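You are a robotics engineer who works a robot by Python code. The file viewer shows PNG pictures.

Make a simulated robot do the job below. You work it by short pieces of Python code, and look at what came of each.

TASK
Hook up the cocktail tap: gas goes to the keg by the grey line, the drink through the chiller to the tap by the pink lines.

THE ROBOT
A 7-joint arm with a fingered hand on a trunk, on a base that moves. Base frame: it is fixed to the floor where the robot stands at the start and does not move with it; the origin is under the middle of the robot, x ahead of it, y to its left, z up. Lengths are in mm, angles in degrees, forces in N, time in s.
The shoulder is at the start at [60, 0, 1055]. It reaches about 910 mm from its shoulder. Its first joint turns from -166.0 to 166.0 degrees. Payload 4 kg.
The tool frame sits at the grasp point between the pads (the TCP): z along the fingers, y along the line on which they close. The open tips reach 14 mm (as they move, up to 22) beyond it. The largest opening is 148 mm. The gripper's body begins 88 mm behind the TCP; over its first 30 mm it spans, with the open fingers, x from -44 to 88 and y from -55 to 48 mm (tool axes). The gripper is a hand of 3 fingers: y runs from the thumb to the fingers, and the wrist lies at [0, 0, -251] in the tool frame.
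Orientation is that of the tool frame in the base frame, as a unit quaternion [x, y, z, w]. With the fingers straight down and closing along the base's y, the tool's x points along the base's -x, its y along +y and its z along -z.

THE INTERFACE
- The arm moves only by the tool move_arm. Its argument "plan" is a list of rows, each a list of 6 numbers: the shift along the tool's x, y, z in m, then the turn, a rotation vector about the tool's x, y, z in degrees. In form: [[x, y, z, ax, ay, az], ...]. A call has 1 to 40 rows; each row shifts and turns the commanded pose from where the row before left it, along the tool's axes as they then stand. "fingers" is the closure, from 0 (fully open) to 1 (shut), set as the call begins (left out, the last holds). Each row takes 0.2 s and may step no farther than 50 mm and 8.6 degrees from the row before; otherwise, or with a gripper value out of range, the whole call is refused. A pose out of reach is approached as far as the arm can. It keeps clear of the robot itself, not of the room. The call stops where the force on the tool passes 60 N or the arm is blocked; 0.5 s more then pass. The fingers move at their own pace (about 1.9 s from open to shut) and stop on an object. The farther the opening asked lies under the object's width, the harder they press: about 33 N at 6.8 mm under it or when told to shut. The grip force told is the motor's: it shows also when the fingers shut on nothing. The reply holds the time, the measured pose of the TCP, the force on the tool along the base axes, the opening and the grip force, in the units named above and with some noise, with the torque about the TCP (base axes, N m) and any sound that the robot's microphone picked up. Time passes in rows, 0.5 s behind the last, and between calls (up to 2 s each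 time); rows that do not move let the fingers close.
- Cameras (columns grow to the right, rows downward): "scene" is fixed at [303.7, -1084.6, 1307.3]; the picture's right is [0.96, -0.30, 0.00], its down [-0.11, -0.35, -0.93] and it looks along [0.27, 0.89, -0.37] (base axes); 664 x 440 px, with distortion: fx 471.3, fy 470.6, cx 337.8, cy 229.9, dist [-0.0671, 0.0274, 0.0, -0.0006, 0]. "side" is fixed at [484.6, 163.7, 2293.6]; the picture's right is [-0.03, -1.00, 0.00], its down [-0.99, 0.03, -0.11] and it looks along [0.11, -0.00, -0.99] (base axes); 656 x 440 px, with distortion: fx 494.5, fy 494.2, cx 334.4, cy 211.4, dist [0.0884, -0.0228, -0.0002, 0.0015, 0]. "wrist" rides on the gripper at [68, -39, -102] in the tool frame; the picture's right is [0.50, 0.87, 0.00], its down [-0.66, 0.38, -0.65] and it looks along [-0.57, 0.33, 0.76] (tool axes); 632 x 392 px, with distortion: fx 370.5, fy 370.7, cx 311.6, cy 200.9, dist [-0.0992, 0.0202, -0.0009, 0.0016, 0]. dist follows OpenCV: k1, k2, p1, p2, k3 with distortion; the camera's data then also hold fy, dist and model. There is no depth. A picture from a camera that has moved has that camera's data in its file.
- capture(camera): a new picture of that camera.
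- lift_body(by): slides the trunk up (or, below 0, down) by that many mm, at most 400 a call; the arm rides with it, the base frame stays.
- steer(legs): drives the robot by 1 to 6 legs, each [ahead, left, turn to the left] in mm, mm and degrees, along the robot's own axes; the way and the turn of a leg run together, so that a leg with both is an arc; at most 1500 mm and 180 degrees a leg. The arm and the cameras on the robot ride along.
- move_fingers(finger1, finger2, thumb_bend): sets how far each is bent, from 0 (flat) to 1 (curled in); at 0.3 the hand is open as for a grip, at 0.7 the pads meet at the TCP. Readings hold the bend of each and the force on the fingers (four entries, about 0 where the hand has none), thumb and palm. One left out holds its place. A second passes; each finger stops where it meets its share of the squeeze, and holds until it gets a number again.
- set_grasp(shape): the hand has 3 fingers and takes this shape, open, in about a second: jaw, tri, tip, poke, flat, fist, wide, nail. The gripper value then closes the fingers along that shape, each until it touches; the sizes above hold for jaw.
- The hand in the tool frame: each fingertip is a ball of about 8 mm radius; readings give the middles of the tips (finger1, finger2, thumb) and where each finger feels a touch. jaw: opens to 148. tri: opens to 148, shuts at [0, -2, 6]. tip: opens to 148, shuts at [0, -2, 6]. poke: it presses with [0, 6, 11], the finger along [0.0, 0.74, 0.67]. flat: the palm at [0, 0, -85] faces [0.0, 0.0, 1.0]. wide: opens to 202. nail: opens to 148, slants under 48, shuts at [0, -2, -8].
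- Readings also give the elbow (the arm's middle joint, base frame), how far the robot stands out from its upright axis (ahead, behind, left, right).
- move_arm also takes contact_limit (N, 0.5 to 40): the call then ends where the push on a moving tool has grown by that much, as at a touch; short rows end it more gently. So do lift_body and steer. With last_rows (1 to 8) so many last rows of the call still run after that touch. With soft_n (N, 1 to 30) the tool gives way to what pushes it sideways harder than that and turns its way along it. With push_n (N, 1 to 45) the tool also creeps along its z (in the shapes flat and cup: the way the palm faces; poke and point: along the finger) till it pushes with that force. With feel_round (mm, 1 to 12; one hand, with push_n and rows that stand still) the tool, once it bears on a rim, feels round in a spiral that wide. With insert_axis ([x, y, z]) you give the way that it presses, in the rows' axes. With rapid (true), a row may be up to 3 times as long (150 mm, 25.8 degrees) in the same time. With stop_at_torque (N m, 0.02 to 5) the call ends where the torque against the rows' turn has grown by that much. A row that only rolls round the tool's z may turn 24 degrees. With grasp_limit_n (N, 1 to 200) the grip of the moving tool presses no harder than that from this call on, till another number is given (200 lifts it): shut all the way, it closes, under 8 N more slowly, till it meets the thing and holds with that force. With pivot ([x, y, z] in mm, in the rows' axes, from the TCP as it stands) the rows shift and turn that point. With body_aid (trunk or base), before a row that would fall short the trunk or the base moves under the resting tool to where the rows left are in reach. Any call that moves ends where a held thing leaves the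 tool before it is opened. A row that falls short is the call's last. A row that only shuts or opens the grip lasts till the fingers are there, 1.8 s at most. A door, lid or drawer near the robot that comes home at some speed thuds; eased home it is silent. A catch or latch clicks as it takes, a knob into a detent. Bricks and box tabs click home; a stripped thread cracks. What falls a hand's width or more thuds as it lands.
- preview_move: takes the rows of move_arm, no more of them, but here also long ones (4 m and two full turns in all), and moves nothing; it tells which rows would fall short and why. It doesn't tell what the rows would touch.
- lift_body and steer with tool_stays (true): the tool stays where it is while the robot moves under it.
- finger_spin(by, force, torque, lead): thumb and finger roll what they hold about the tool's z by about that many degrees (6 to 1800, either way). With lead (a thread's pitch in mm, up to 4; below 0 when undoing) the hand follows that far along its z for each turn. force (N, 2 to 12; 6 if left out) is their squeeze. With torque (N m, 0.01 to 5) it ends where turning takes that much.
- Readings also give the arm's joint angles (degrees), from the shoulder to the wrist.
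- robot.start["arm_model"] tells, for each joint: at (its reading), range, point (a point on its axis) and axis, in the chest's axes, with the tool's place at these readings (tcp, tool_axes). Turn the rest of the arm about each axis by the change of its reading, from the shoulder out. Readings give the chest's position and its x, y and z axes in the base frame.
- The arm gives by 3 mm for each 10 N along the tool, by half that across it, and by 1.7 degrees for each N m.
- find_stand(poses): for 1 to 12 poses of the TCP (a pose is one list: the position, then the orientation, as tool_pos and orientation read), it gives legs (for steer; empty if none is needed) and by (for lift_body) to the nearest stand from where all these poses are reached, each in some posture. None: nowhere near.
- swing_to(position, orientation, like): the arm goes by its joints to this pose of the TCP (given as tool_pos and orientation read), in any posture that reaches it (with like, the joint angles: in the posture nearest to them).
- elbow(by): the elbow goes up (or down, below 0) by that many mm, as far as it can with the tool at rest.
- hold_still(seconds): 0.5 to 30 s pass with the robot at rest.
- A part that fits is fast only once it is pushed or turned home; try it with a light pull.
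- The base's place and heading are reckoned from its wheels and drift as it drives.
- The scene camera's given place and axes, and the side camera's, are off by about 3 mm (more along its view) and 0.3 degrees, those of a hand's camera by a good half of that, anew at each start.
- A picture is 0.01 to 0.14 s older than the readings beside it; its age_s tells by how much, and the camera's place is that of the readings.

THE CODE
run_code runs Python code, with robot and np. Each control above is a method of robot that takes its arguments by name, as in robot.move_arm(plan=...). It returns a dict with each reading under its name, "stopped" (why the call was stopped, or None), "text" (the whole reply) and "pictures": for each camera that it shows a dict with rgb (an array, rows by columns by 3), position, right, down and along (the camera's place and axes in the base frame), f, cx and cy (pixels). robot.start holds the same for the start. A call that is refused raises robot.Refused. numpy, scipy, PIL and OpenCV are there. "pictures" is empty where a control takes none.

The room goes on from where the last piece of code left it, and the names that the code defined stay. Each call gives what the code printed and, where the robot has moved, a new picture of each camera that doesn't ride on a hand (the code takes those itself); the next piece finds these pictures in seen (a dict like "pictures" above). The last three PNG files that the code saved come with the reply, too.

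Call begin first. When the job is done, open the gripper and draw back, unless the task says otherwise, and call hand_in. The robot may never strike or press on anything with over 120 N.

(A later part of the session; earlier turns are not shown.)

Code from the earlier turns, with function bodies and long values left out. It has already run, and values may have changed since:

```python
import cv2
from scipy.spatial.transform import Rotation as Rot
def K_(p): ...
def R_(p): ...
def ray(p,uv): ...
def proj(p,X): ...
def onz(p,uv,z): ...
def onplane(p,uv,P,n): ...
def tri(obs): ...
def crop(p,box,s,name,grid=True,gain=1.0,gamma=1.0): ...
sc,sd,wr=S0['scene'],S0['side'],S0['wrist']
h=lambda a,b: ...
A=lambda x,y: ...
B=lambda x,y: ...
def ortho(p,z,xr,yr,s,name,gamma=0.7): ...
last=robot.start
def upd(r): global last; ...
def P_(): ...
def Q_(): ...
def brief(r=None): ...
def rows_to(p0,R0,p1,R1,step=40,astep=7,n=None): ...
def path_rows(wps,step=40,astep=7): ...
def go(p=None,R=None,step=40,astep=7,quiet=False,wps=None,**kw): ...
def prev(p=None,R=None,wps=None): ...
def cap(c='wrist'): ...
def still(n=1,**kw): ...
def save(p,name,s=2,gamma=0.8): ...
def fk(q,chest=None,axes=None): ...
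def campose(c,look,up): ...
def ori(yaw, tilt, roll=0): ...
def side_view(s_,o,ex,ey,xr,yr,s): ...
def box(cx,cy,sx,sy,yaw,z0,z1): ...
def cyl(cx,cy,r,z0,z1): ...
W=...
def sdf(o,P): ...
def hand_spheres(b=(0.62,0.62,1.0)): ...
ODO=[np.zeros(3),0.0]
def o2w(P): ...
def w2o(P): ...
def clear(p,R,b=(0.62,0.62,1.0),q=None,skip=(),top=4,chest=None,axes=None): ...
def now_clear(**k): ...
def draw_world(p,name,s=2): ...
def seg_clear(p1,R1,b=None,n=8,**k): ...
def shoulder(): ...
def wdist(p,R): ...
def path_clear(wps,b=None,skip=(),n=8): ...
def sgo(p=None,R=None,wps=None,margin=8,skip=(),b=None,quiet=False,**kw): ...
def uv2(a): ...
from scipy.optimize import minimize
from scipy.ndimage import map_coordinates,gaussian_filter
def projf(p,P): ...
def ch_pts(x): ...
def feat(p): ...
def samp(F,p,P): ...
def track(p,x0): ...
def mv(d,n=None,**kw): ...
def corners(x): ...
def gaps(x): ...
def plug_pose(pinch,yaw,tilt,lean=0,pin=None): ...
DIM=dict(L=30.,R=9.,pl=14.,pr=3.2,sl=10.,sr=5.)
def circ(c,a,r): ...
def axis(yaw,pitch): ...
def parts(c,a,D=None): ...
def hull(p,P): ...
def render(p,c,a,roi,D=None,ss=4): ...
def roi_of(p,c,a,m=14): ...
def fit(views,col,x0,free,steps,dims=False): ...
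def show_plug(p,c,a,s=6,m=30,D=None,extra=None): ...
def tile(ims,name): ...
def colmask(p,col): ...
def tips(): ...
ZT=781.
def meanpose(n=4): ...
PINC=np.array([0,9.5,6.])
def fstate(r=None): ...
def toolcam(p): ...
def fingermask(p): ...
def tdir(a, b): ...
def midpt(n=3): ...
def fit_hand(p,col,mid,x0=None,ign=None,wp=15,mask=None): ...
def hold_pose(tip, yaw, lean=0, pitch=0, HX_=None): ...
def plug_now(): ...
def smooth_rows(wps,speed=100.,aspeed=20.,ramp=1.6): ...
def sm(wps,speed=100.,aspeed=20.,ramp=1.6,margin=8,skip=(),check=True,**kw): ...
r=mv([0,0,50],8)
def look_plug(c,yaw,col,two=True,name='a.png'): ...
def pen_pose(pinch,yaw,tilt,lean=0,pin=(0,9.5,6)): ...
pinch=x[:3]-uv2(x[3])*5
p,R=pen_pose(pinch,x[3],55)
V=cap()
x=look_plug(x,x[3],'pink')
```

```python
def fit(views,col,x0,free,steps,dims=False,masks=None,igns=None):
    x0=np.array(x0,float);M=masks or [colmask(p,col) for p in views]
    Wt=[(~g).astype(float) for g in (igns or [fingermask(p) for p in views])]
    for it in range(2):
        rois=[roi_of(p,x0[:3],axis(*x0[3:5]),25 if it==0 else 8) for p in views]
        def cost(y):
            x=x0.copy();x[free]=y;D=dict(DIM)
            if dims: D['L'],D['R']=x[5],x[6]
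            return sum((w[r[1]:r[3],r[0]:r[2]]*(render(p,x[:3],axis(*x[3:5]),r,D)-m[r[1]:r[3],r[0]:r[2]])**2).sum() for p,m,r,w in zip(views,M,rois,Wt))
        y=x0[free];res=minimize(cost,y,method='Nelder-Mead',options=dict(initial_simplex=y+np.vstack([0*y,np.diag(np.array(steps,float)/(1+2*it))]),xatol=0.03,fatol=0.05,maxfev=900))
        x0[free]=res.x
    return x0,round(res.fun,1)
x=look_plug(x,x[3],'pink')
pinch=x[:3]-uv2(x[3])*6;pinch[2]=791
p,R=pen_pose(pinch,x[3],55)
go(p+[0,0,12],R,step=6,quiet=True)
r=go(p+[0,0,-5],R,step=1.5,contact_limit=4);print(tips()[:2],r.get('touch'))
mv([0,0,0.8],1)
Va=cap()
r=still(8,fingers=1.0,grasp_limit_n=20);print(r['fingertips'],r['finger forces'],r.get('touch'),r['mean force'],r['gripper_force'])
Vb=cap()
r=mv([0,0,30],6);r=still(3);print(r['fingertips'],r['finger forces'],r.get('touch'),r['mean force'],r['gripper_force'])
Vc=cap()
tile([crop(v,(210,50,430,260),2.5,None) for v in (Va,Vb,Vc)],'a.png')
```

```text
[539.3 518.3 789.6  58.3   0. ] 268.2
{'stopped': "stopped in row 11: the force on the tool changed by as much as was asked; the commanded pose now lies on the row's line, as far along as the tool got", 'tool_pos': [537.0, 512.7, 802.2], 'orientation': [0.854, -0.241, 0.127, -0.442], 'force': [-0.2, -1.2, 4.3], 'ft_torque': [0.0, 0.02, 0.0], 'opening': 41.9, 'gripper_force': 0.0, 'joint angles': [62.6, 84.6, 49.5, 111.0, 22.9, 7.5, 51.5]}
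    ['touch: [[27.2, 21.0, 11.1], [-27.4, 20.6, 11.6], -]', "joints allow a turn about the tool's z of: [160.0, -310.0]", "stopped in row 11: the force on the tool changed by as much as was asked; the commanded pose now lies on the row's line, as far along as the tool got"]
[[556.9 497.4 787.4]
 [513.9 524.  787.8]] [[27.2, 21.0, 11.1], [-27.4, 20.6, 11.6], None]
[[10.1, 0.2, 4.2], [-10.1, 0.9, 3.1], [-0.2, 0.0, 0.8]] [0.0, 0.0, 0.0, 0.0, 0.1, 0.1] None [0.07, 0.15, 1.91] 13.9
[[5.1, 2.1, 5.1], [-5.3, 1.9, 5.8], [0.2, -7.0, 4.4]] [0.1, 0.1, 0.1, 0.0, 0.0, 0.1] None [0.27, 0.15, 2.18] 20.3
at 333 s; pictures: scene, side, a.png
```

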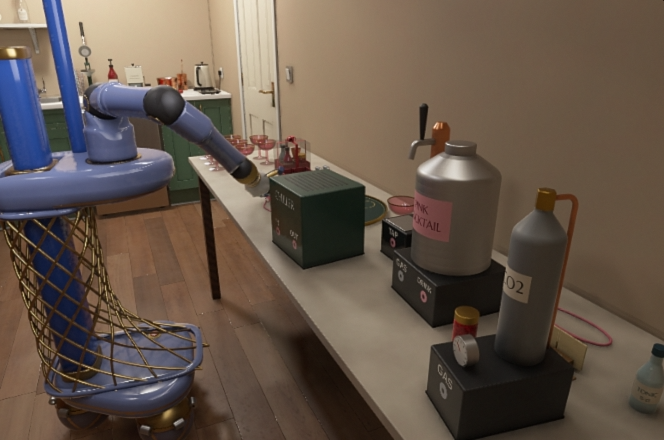

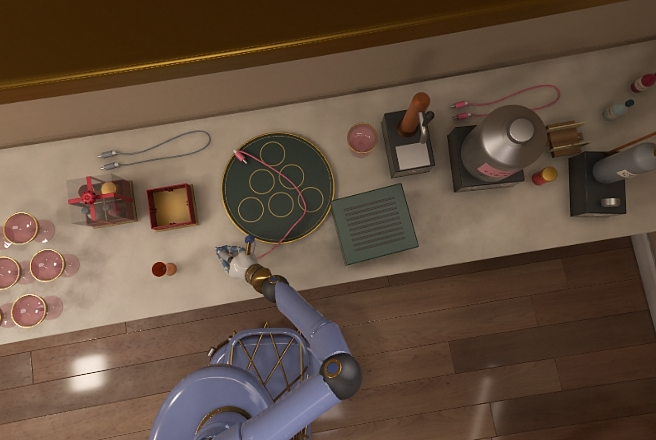

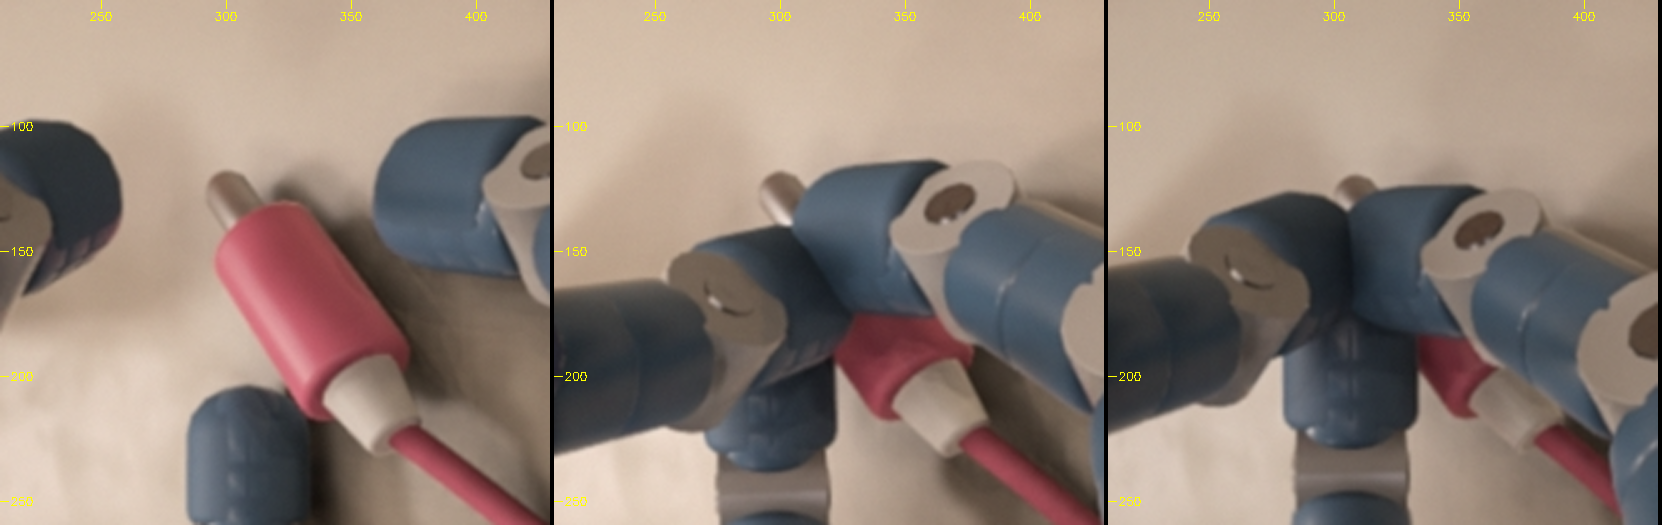

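```python
brief()
r=mv([0,0,25],5);print(r['stopped'])
r=still(6,fingers=0.79);print(r['fingertips'])
x=look_plug(x,x[3],'pink')
pinch=x[:3]-uv2(x[3])*6;pinch[2]=791
p,R=pen_pose(pinch,x[3],55)
go(p+[0,0,12],R,step=6,quiet=True)
r=go(p+[0,0,-8],R,step=1.5,contact_limit=4);print(tips()[:2],r.get('touch'))
mv([0,0,-2.5],1);r=still(3);fstate()
Va=cap()
r=still(8,fingers=1.0,grasp_limit_n=20);fstate();print(r['fingertips'],r['gripper_force'])
Vb=cap()
r=mv([0,0,30],6);print(r['stopped']);r=still(3);fstate();print(r['fingertips'],r['gripper_force'])
Vc=cap()
tile([crop(v,(210,50,430,260),2.5,None) for v in (Va,Vb,Vc)],'a.png')
```

```text
{'stopped': None, 'tool_pos': [536.5, 511.1, 810.7], 'orientation': [0.854, -0.241, 0.128, -0.443], 'force': [0.9, 0.0, 2.1], 'ft_torque': [0.03, 0.0, 0.01], 'opening': 0.0, 'gripper_force': 20.3, 'joint angles': [62.7, 83.5, 49.8, 111.5, 23.4, 7.8, 51.8]}
    ['mean force: [0.27, 0.15, 2.18]', "joints allow a turn about the tool's z of: [160.0, -310.0]"]
None
[[21.1, 11.8, 5.8], [-20.5, 12.1, 6.5], [-0.1, -23.0, 5.1]]
[538.  517.  789.6  57.8   0. ] 261.9
{'stopped': "stopped in row 12: the force on the tool changed by as much as was asked; the commanded pose now lies on the row's line, as far along as the tool got", 'tool_pos': [534.6, 511.9, 800.7], 'orientation': [0.853, -0.244, 0.129, -0.443], 'force': [1.4, -0.2, 4.0], 'ft_torque': [-0.03, -0.02, -0.03], 'opening': 31.6, 'gripper_force': 0.0, 'joint angles': [63.4, 85.1, 49.5, 111.4, 23.2, 7.0, 50.6]}
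    ['touch: [[22.9, 18.4, 11.4], [-23.1, 18.1, 11.0], -]', "joints allow a turn about the tool's z of: [170.0, -310.0]", "stopped in row 12: the force on the tool changed by as much as was asked; the commanded pose now lies on the row's line, as far along as the tool got"]
[[550.7 500.5 788.7]
 [517.1 520.8 788.3]] [[22.9, 18.4, 11.4], [-23.1, 18.1, 11.0], None]
[0.62, 0.62, 0.61] [[19.7, 10.2, 5.7], [-20.4, 11.2, 5.3]] [4.8, 5.5] 0.0 [[23.5, 17.5, 11.8], [-23.5, 18.2, 10.8], None] [-0.35, -1.14, 9.23] None
[0.67, 0.67, 0.68] [[12.8, 4.7, 5.9], [-14.0, 5.4, 5.1]] [18.3, 17.2] 14.5 [[9.3, 5.3, 4.7], [-8.9, 4.2, 4.9], [0.6, -4.7, 6.0]] [-0.06, -0.06, 3.32] None
[[12.8, 4.7, 5.9], [-14.0, 5.4, 5.1], [0.5, -8.5, 2.4]] 19.6
None
[0.67, 0.67, 0.68] [[12.6, 5.4, 5.6], [-14.0, 6.1, 5.7]] [21.4, 20.8] 9.3 [[9.1, 5.7, 4.8], [-9.1, 6.4, 4.7], [-0.2, -3.7, 4.9]] [-0.06, -0.29, -0.28] None
[[12.6, 5.4, 5.6], [-14.0, 6.1, 5.7], [0.5, -8.5, 2.4]] 19.9
at 347 s; pictures: scene, side, a.png
```

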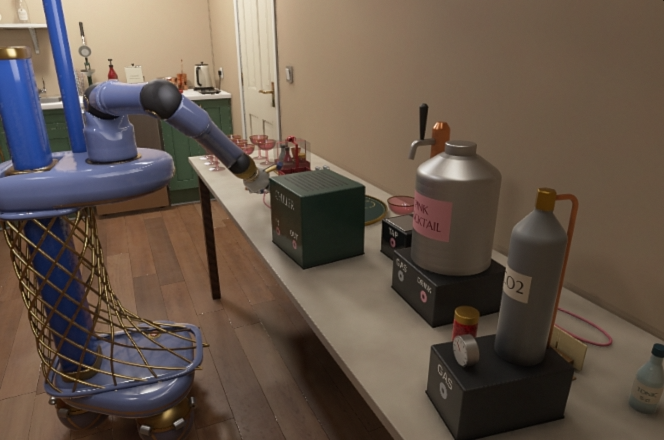

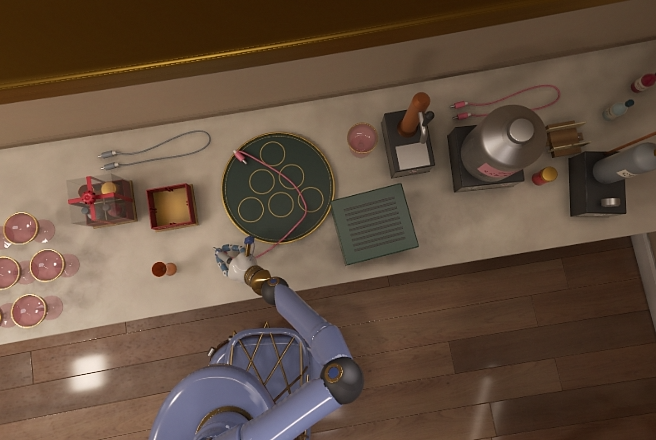

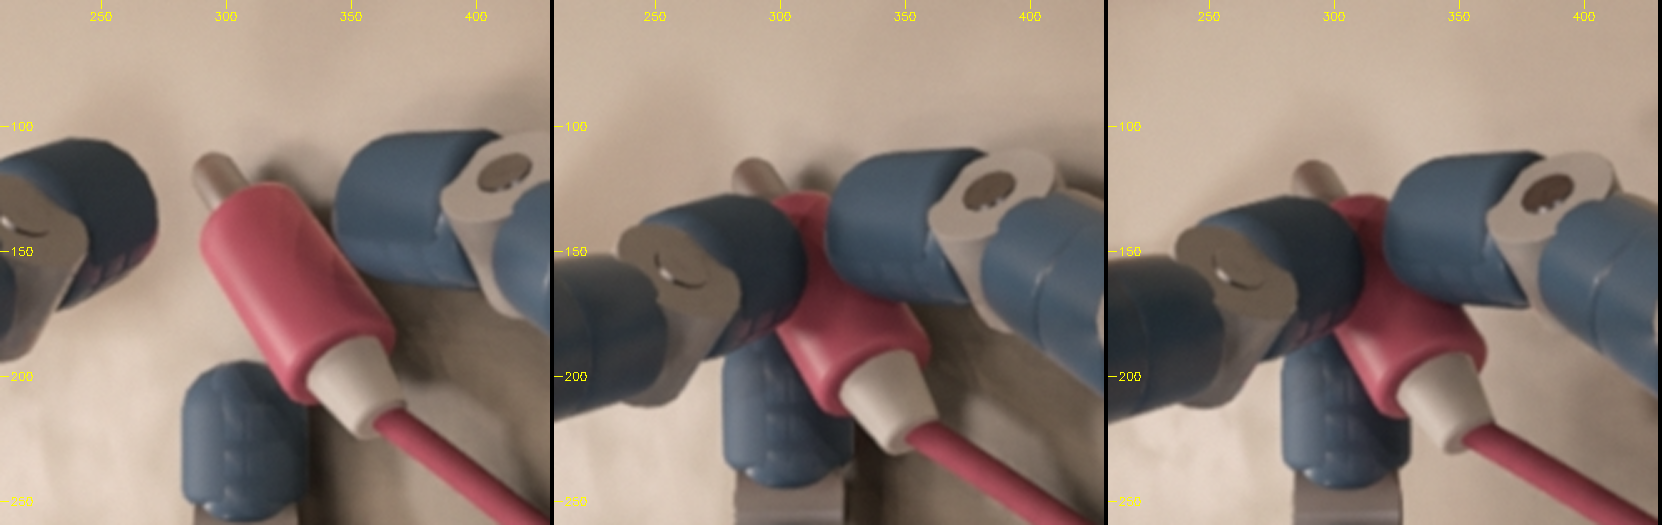

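```python
V=cap();mid=midpt();print(mid)
HX=fit_hand(V,'pink',mid,[0,3,8,125,0]);print(plug_now())
a=show_plug(toolcam(V),HX[:3],tdir(*HX[3:]),5,25)
upd(robot.hold_still(seconds=15));fstate()
V=cap();mid=midpt()
HX=fit_hand(V,'pink',mid,HX);print(plug_now())
tile([a,show_plug(toolcam(V),HX[:3],tdir(*HX[3:]),5,25)],'a.png')
```

```text
[-0.1  5.8  5.3]
in hand [ -0.6   4.3   5.7 118.7  -0.6] cost 326 pinch behind front 16.1 tip [ -0.9 -10.1  32.1]
(array([550.5, 538.8, 817.1]), np.float64(58.4), np.float64(-6.4))
[0.67, 0.67, 0.68] [[12.6, 5.4, 5.6], [-14.0, 6.1, 5.7]] [22.7, 22.5] 6.0 [[8.9, 5.7, 5.3], [-8.8, 6.6, 5.2], [-0.9, -4.4, 6.6]] [0.04, -0.08, -0.23] None
in hand [ -0.7   4.4   6.1 116.5  -0.7] cost 330 pinch behind front 16.8 tip [-1.1 -9.  32.9]
(array([550.4, 538.9, 815.6]), np.float64(58.6), np.float64(-8.6))
at 365 s; pictures: scene, side, a.png
```

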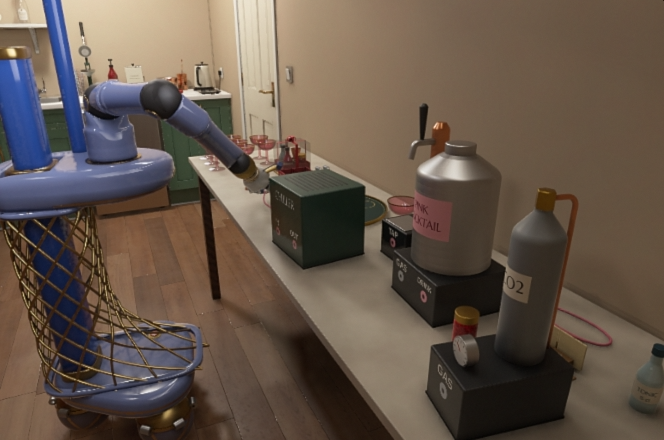

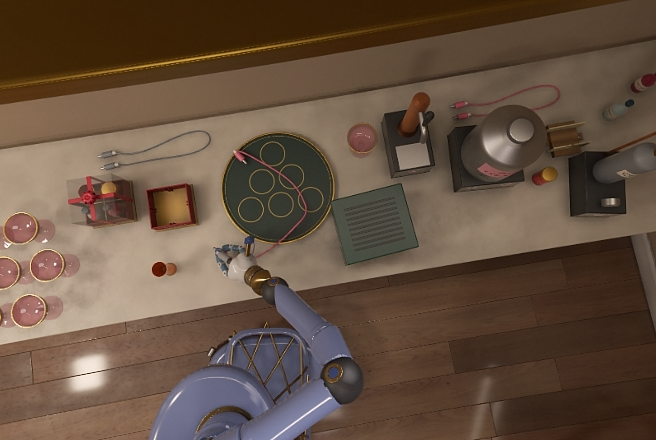

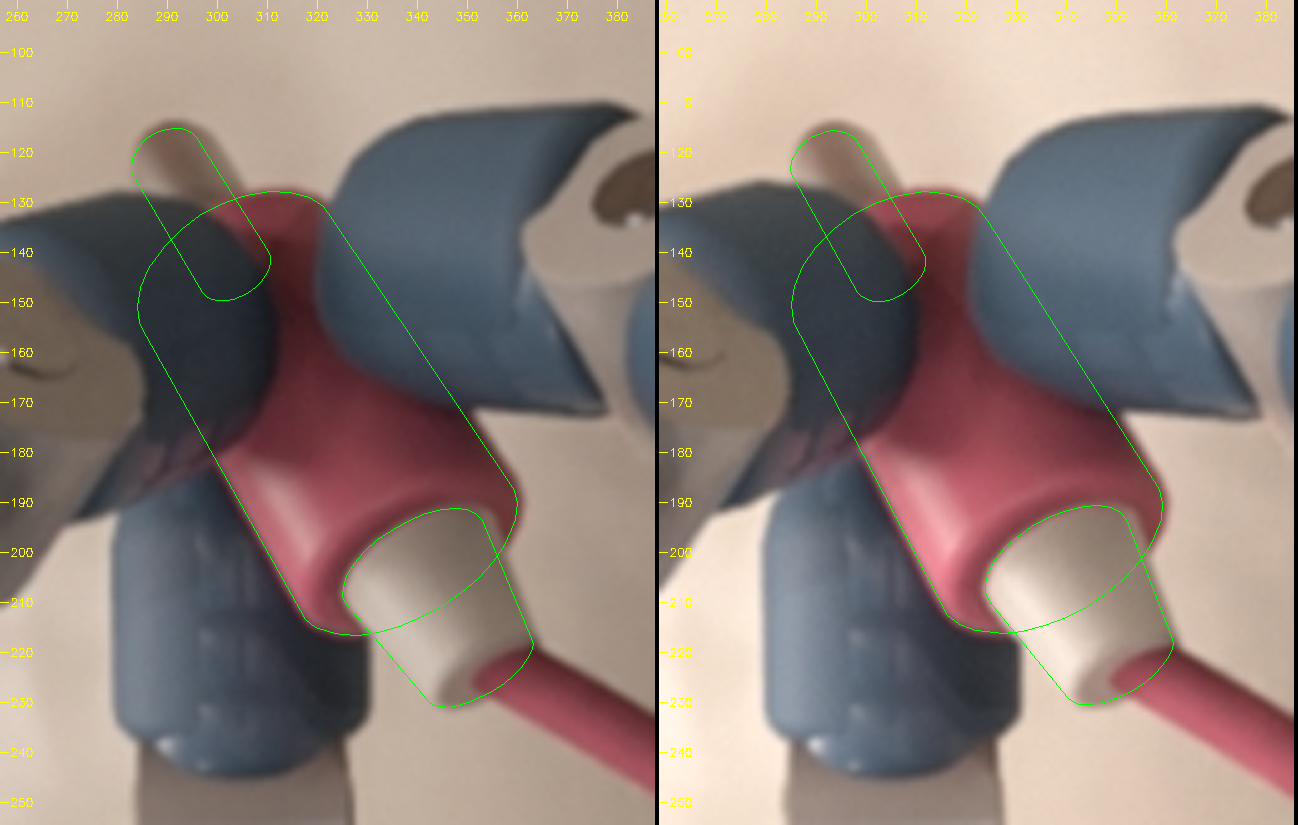

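```python
ortho(sd,790,(600,960),(480,960),2.5,'a.png',gamma=0.6);
```

```text
at 365 s; pictures: a.png
```

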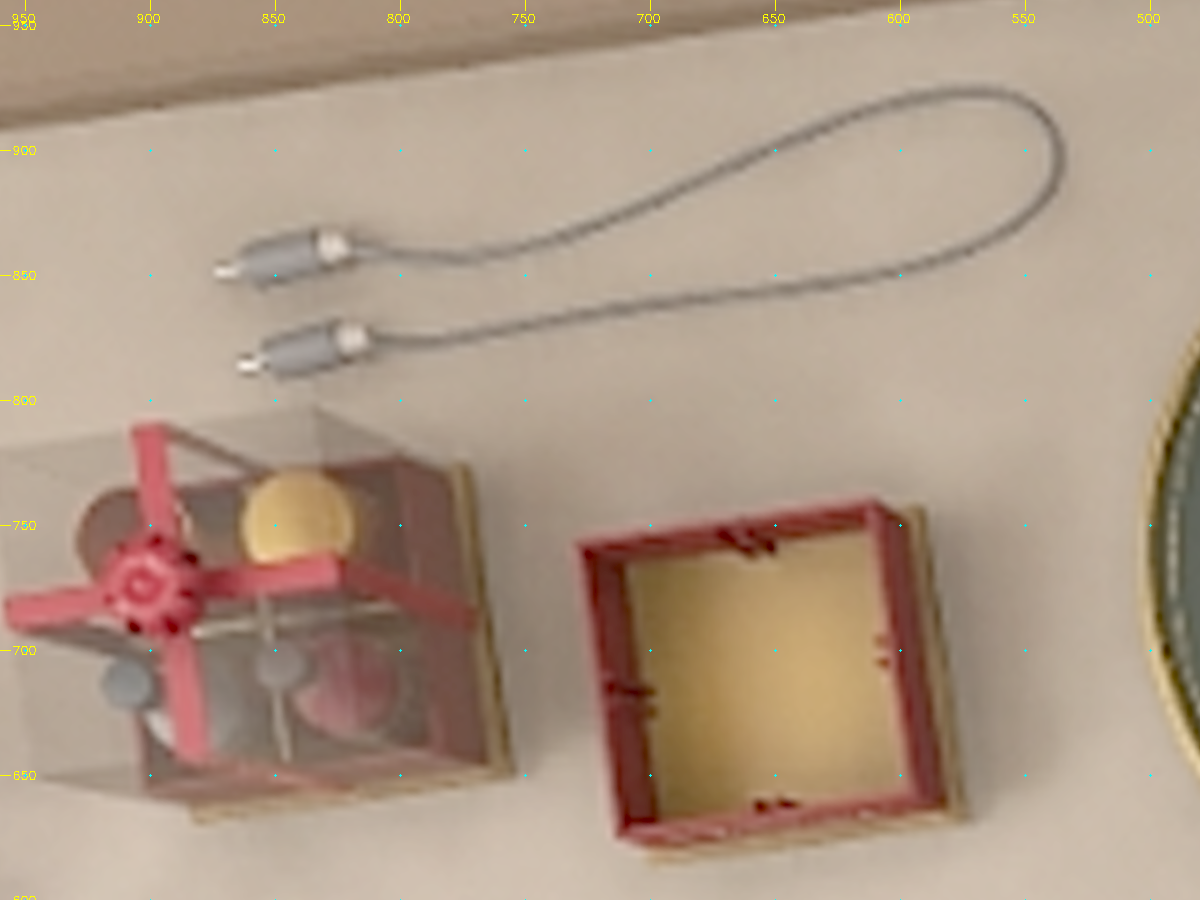

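```python
def mvto(p,R=None,**kw):
    for i in range(3):
        r=go(p,R,quiet=True,**kw)
        if not(r['stopped'] and 'held thing' in r['stopped']): break
    return r
p,R=hold_pose([550,538,792],58.5,lean=180);print(R.inv()*Q_() and np.degrees((R.inv()*Q_()).magnitude()))
r=go(P_()+[0,0,-24],None,step=3,contact_limit=4)
still(6,fingers=0.74)
mvto(P_()+[-10,-15,70])
still(1,fingers=0.0)
p,R=campose([520,420,1300],[1,0,0.45],[0,0,1]);print(p,wdist(p,R),R.apply([0,0,1]))
p,R=campose([520,420,1300],[1,0,0.45],[0,-1,0]);print(p,wdist(p,R),R.apply([0,0,1]))
p,R=campose([520,420,1300],[1,0,0.45],[0,0,-1]);print(p,wdist(p,R),R.apply([0,0,1]))
sgo(wps=[([560,450,1050],ori(45,45,30)),([600,430,1200],ori(20,60,-90)),(p,R)])
U1=cap();save(U1,'a.png',1.5)
sgo(p+[0,0,200],R);U2=cap();save(U2,'b.png',1.5)
```

```text
8.59721887919146
{'stopped': None, 'tool_pos': [533.3, 512.2, 803.1], 'orientation': [0.853, -0.245, 0.129, -0.443], 'force': [0.1, 1.0, -0.4], 'ft_torque': [-0.02, 0.01, 0.0], 'opening': 11.5, 'gripper_force': 19.7, 'joint angles': [63.3, 84.7, 49.6, 111.6, 23.7, 7.1, 50.4]}
    ['touch: [[8.8, 6.0, 5.2], [-9.3, 6.4, 5.3], [0.2, -4.5, 6.0]]', "joints allow a turn about the tool's z of: [160.0, -310.0]"]
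[ 634.2  420.2 1361.4] 466.0556303675661 [0.4 0.  0.9]
[ 637.8  410.9 1353.3] 435.5469035819148 [ 0.7 -0.7  0.3]
[ 641.6  419.8 1344.8] 431.13557442547767 [ 1.  -0.  -0.3]
at [ 642.5  418.3 1344.1] q [121.3, 5.2, 117.7, 111.5, -42.0, -2.9, -23.6] F [0.3, -0.3, -0.1] path [(52, 'tray', 'f1tip', 0.12), (62, 'table', 'f2tip', 0.12)] now [(285, 'wall', 'f2tip'), (361, 'chiller', 'thtip')]
at [ 640.9  420.8 1545.9] q [81.9, 17.6, 100.1, 72.1, -37.9, 38.7, -41.1] F [0.9, -0.7, 0.5] path [(285, 'wall', 'f2tip', 0.12), (384, 'chiller', 'thtip', 0.12)] now [(287, 'wall', 'f2tip'), (438, 'table', 'upper')]
at 381 s; pictures: scene, side, a.png, b.png
```

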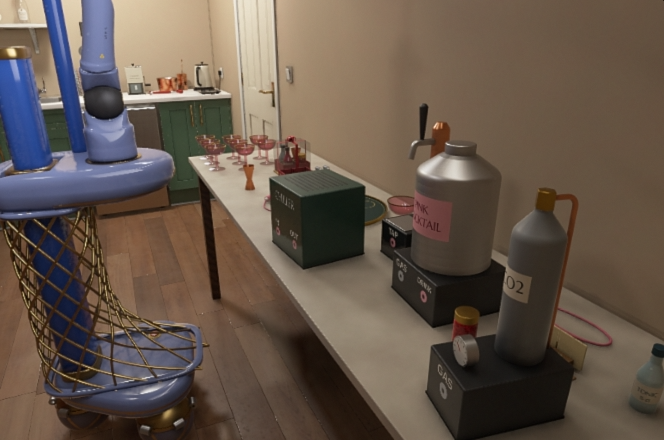

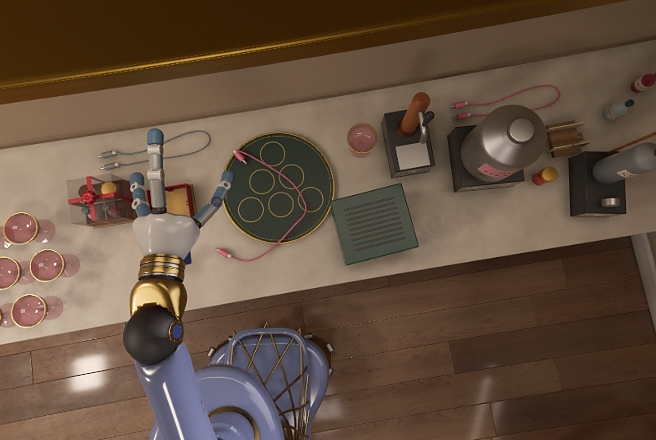

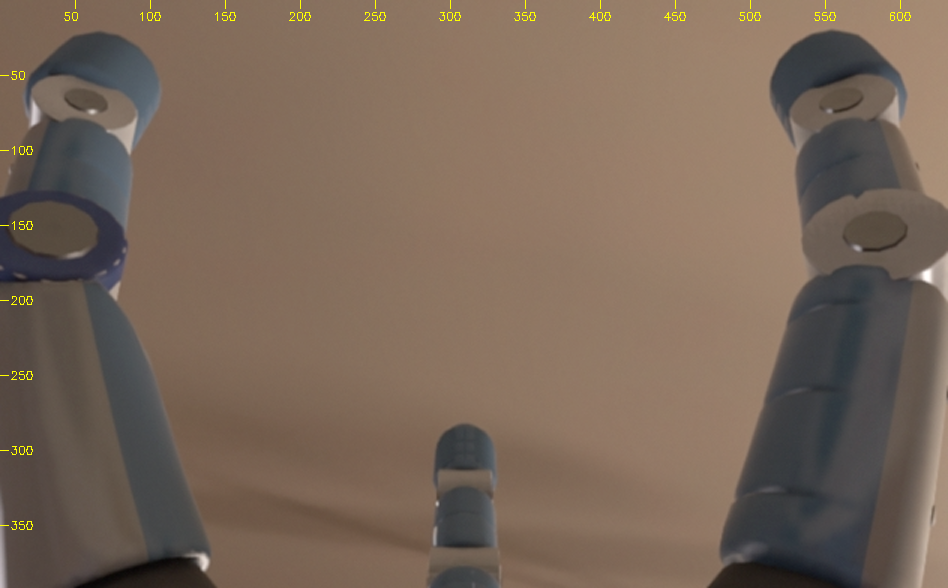

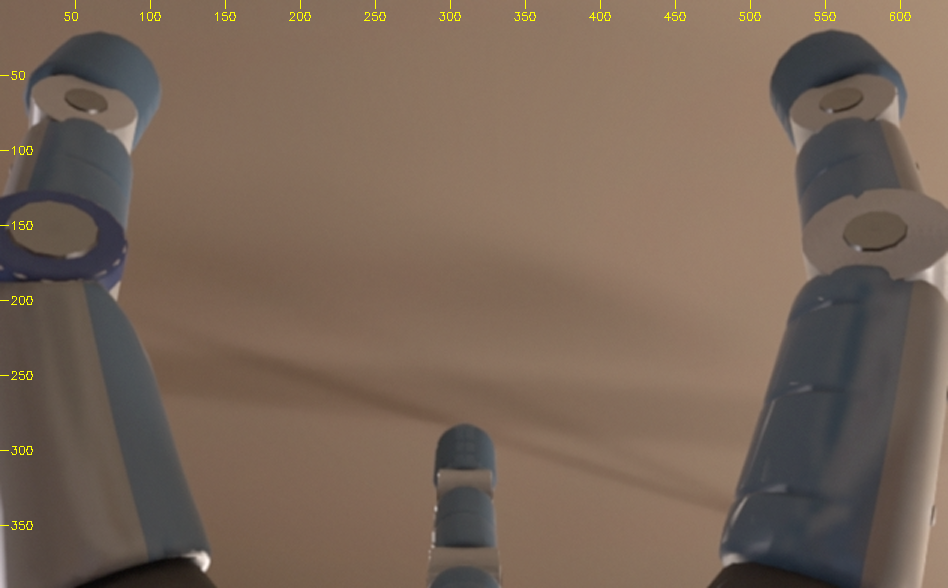

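```python
s_=seen['scene'];crop(s_,(0,100,240,300),5,'a.png',gamma=0.7)
for uv in [(174,165),(165,150),(150,187),(110,203),(95,207),(100,240),(103,270),(130,320),(205,345),(200,330)]: print(uv,onplane(s_,uv,[0,442,0],[0,1,0]))
print(last['chest position'],last['stands out'])
```

```text
(174, 165) [238.  442.  951.8]
(165, 150) [ 217.   442.  1001.1]
(150, 187) [157.4 442.  887.2]
(110, 203) [ 32.4 442.  846.8]
(95, 207) [-12.9 442.  838.3]
(100, 240) [-17.5 442.  727.4]
(103, 270) [-26.9 442.  621.8]
(130, 320) [ 24.9 442.  421.2]
(205, 345) [262.6 442.  269.9]
(200, 330) [252.2 442.  337.6]
[4.3, 458.0, 1150.5] [675.0, 305.0, 333.0, 261.0]
at 381 s; pictures: a.png
```

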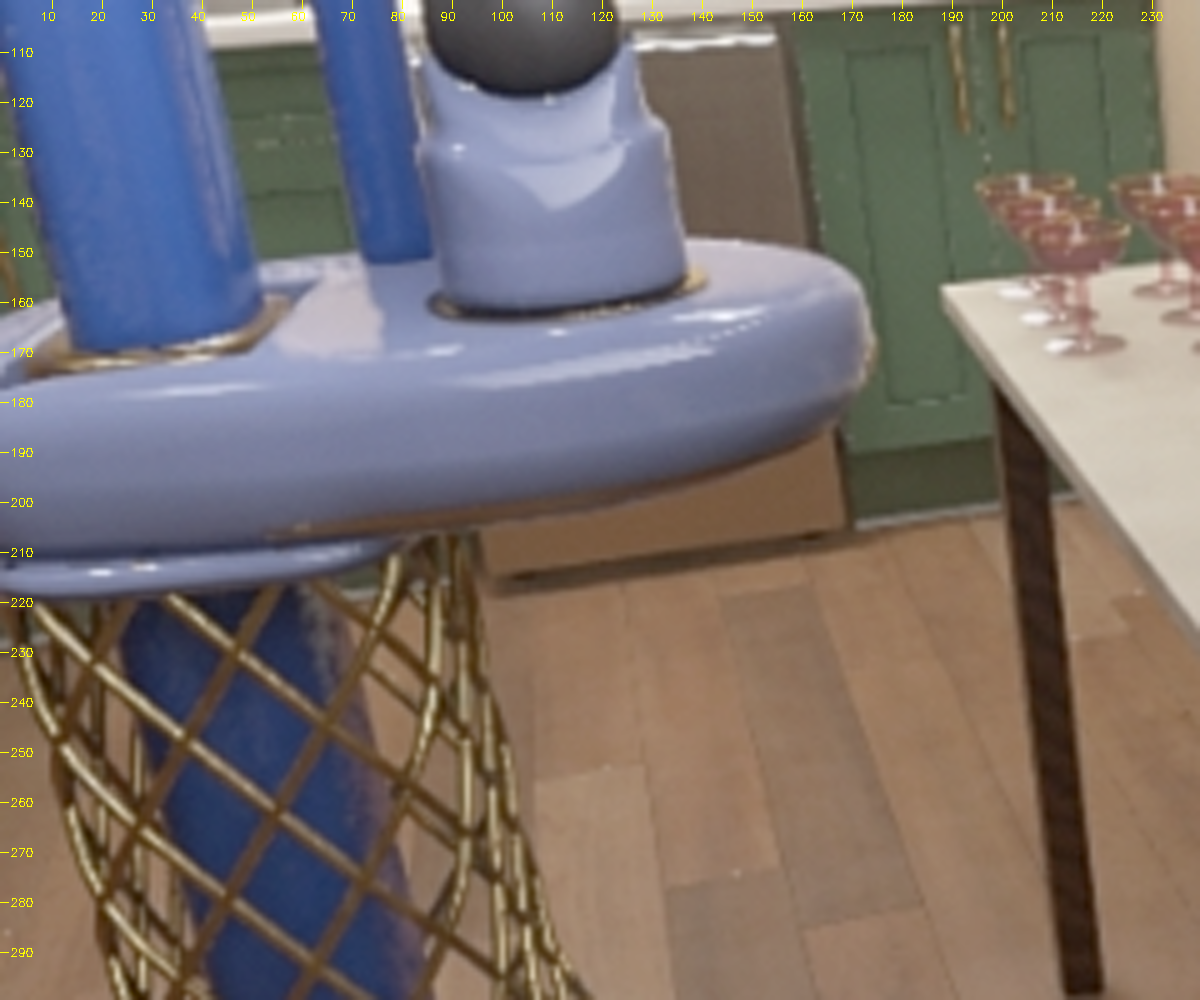

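```python
sgo(wps=[([600,430,1300],ori(20,50,-90)),([520,480,1100],ori(70,25,-90))])
upd(robot.move_fingers(finger1=0.55,finger2=0.55,thumb_bend=1.0))
r=upd(robot.steer(legs=[[190,195,0]]));print(r['robot x, y, heading'],r['stopped'],P_())
p,R=plug_pose([800,810,1010],100,20);sgo(p,R)
G1=cap();draw_world(G1,'a.png')
```

```text
at [ 521.9  481.1 1098.7] q [67.6, 48.3, 86.1, 104.2, -31.4, 59.0, -46.1] F [-0.9, -0.8, -0.2] path [(254, 'jigger', 'f1tip', 2.0), (257, 'tray', 'thtip', 2.0)] now [(252, 'jigger', 'f1tip'), (255, 'tray', 'thtip')]
[190.9, 656.7, 0.5] None [ 709.1  678.8 1100. ]
at [ 803.   802.4 1013.4] q [27.5, 65.1, 70.8, 71.6, -41.8, 72.8, -66.1] F [0.3, 0.4, -0.2] path [(50, 'wall', 'f2', 1.0), (81, 'gift', 'f1tip', 1.0)] now [(48, 'wall', 'f2'), (81, 'gift', 'f1tip')]
at 390 s; pictures: scene, side, a.png
```

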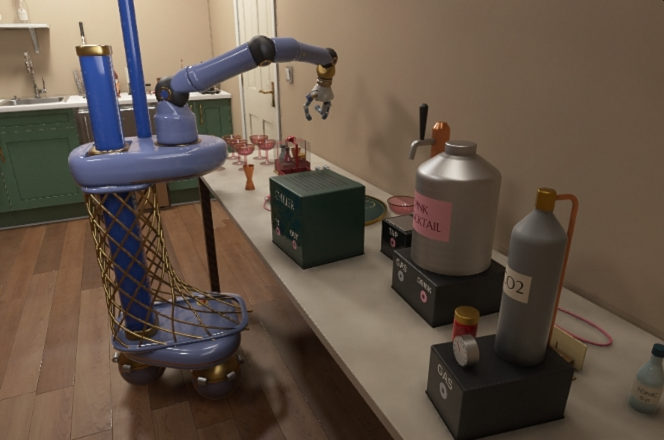

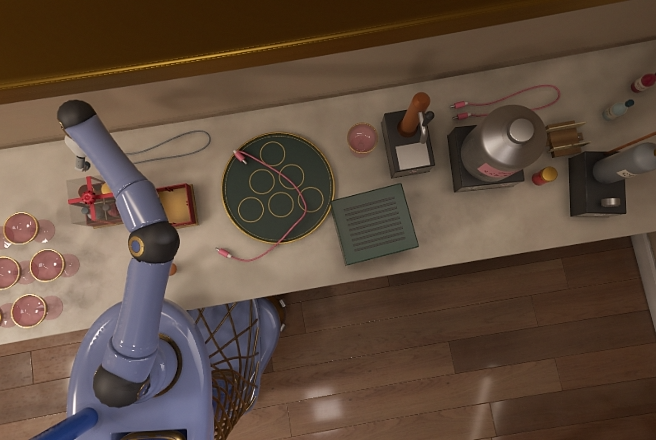

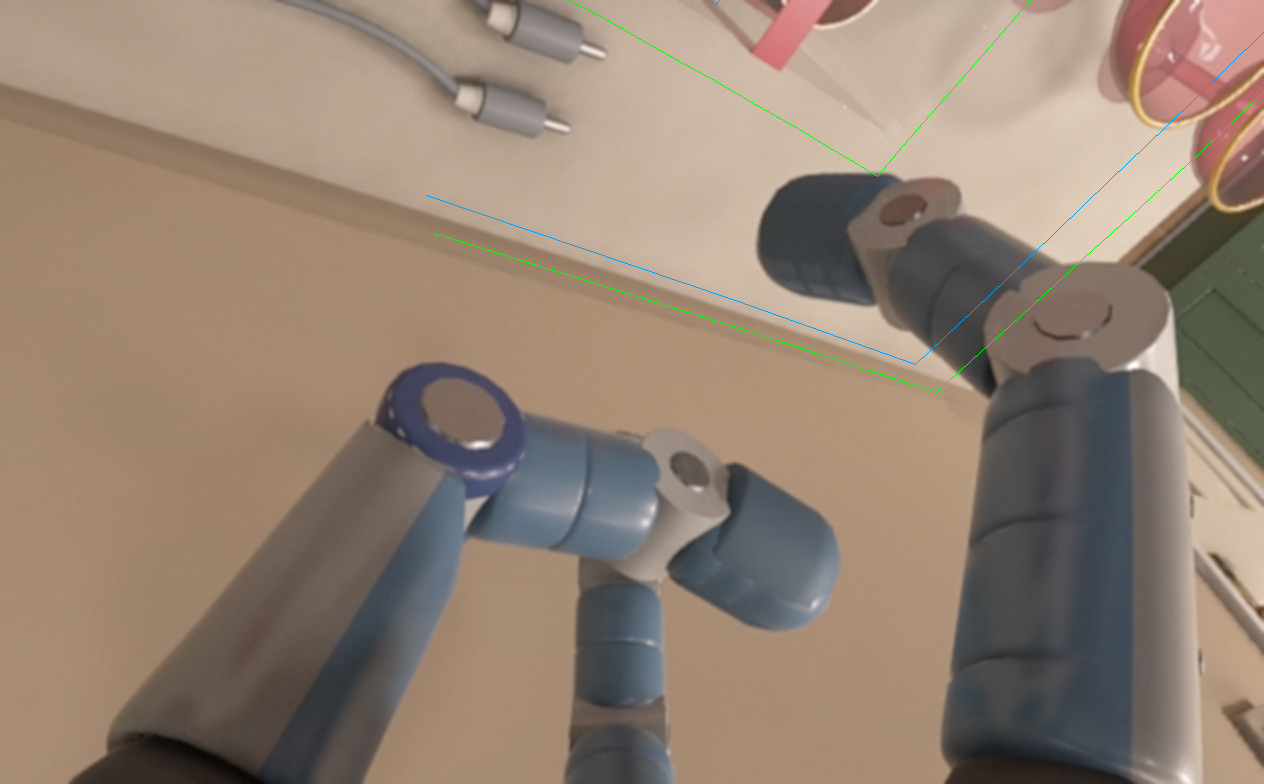

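```python
g1=onz(G1,h(512,111),789.5);g2=onz(G1,h(548,33),789.5);print(g1,g2)
print('back edge',onz(G1,h(0,83),ZT),onz(G1,h(700,293),ZT),onz(G1,h(960,388),ZT))
for n,uv in dict(g1=(468+0,280),).items(): pass
print('world plugs',onz(sd,h(219,308),789.5),onz(sd,h(225,332),789.5))
im=G1['rgb'].astype(float);f=(im[...,2]-im[...,0])/(im.sum(2)+20);print(np.round(f[35:80:2,256],3).tolist())
p,R=plug_pose([822,835,915],100,22);print(clear(p,R,last['bend']))
sgo(p,R);G2=cap();save(G2,'a.png')
```

```text
[846.7 868.1 789.5] [809.5 860.5 789.5]
back edge [941.8 691.2 781. ] [ 885.8 1044.3  781. ] [ 845.8 1368.8  781. ]
world plugs [857.7 839.5 789.5] [820.2 830.1 789.5]
[-0.091, -0.088, -0.086, -0.085, -0.08, -0.058, -0.03, -0.029, -0.027, -0.023, -0.029, -0.028, -0.033, -0.027, -0.038, -0.063, -0.084, -0.094, -0.094, -0.095, -0.094, -0.096, -0.095]
[(11, 'gift', 'f1tip'), (25, 'wall', 'f2'), (131, 'table', 'f1tip'), (138, 'redbox', 'f1tip')]
at [823.3 830.1 918.7] q [22.2, 75.8, 66.6, 66.5, -45.8, 65.6, -68.1] F [-0.7, 0.0, 0.5] path [(11, 'gift', 'f1tip', 1.0), (25, 'wall', 'f2', 1.0)] now [(12, 'gift', 'f1tip'), (24, 'wall', 'f2')]
at 391 s; pictures: scene, side, a.png
```

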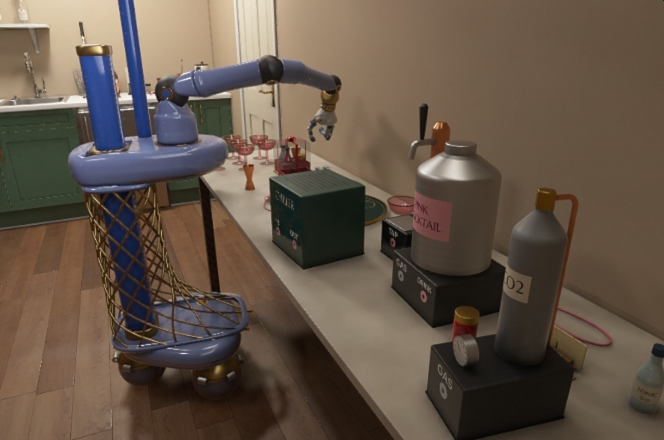

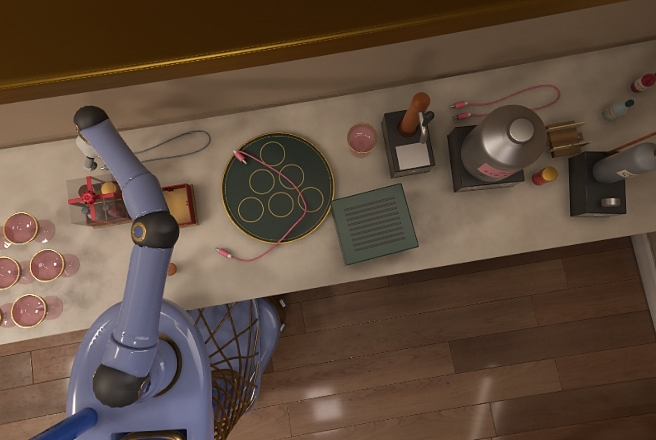

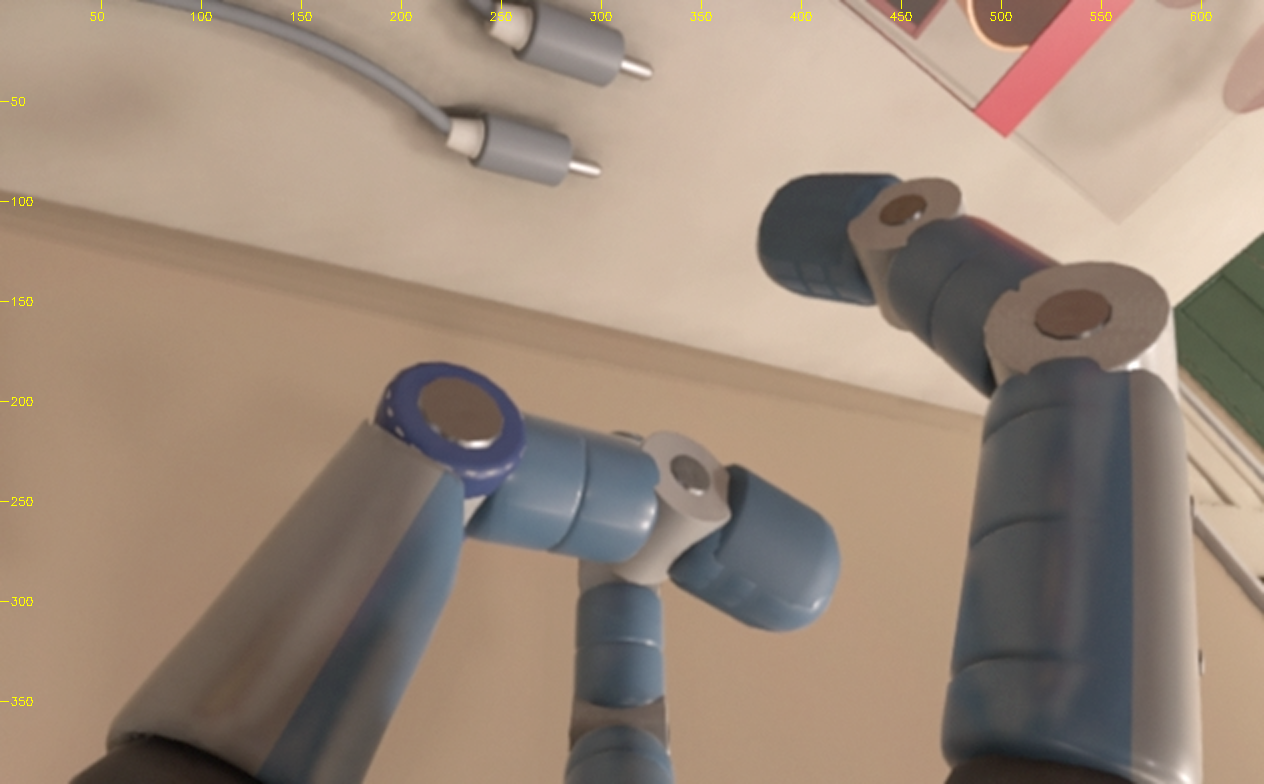

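```python
ODO[0]=np.array([11,-29,0.]);W['wall']=box(1040+101,0,200,4000,7.8,0,2500)
def colmask(p,col):
    im=p['rgb'].astype(float);s=im.sum(2)+20
    if col=='pink': f=(im[...,0]+im[...,2]*0.9-1.9*im[...,1])/s;lo,hi=0.06,0.19
    else: f=gaussian_filter((im[...,2]-im[...,0])/s,0.6);lo,hi=-0.072,-0.042
    return np.clip((f-lo)/(hi-lo),0,1)
def fingermask(p):
    im=p['rgb'].astype(float);f=gaussian_filter((im[...,2]-im[...,0])/(im.sum(2)+20),0.7)
    return cv2.dilate((f>0.02).astype(np.uint8),np.ones((3,3),np.uint8))>0
xg,cst=fit([G2],'grey',[*g1,100,0],[0,1,3],[3,3,6]);print(xg,cst)
xg2,cst=fit([G2],'grey',[*g2,100,0],[0,1,3],[3,3,6]);print(xg2,cst)
tile([show_plug(G2,xg[:3],axis(*xg[3:5]),5,25),cv2.resize(np.dstack([(colmask(G2,'grey')*255).astype(np.uint8)]*3),None,fx=1,fy=1)],'a.png')
pinch=xg[:3]-uv2(xg[3])*4;pinch[2]=790
for tilt in (20,28):
  for lean in (0,-4):
    p,R=plug_pose(pinch,xg[3],tilt,lean,pin=PINC);print(tilt,lean,clear(p,R,(0.61,0.61,1),skip=['table']),wdist(p,R))
```

```text
[847.1 864.9 789.5 102.8   0. ] 251.2
[811.  857.1 789.5 102.5   0. ] 244.3
20 0 [(11, 'wall', 'f2'), (25, 'gift', 'cam'), (59, 'redbox', 'cam'), (225, 'tray', 'cam')] 639.0684030902277
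20 -4 [(15, 'wall', 'f2'), (22, 'gift', 'cam'), (51, 'redbox', 'cam'), (220, 'tray', 'cam')] 622.9025741849885
28 0 [(9, 'wall', 'wrist'), (31, 'gift', 'f1'), (53, 'redbox', 'cam'), (209, 'tray', 'cam')] 644.5351888278618
28 -4 [(14, 'wall', 'f2'), (28, 'gift', 'f1'), (46, 'redbox', 'cam'), (205, 'tray', 'cam')] 629.5849578502729
at 391 s; pictures: a.png
```

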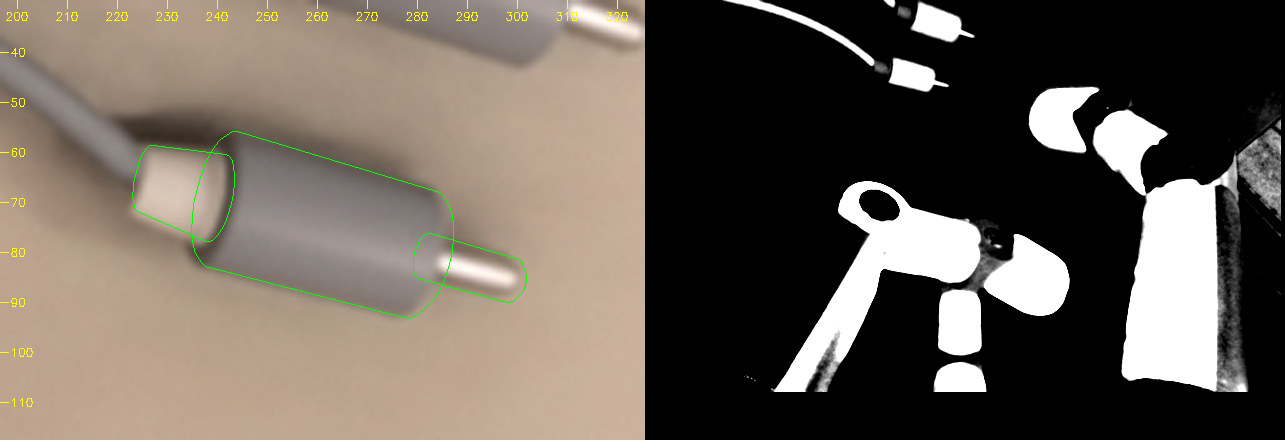

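```python
upd(robot.move_fingers(finger1=0.63,finger2=0.6,thumb_bend=1.0))
pinch=xg[:3]-uv2(xg[3])*6;pinch[2]=793
p,R=plug_pose(pinch,xg[3],24,-2,pin=PINC)
sgo(wps=[(p+[0,0,110],R),(p+[0,0,28],R)],step=20)
V=cap();xg,cst=fit([V],'grey',xg,[0,1,3],[2,2,4]);print(xg,cst)
pinch=xg[:3]-uv2(xg[3])*6;pinch[2]=792.5
p,R=plug_pose(pinch,xg[3],24,-2,pin=PINC)
go(p+[0,0,14],R,step=6,quiet=True)
r=go(p,R,step=1.5,contact_limit=4);print(tips()[:2],r.get('touch'))
Va=cap()
tile([show_plug(V,xg[:3],axis(*xg[3:5]),3,60),crop(Va,(200,20,480,260),2.5,None)],'a.png')
```

```text
at [849.3 847.7 823.2] q [14.7, 90.2, 66.4, 49.8, -49.7, 63.9, -79.6] F [-0.3, -0.1, -0.6] path [(11, 'wall', 'f2', 1.0), (24, 'gift', 'f1', 0.12)] now [(13, 'wall', 'f2'), (30, 'gift', 'f1')]
[846.9 866.  789.5 105.4   0. ] 464.2
{'stopped': None, 'tool_pos': [853.9, 851.9, 793.4], 'orientation': [-0.133, 0.969, 0.208, -0.009], 'force': [-0.2, 0.0, 0.0], 'ft_torque': [0.02, 0.03, 0.01], 'opening': 35.6, 'gripper_force': 0.0, 'joint angles': [11.0, 94.1, 66.0, 42.0, -49.3, 64.9, -85.5]}
    ["joints allow a turn about the tool's z of: [280.0, -90.0]"]
[[834.1 859.4 791.5]
 [872.4 871.7 793.4]] None
at 399 s; pictures: scene, side, a.png
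```

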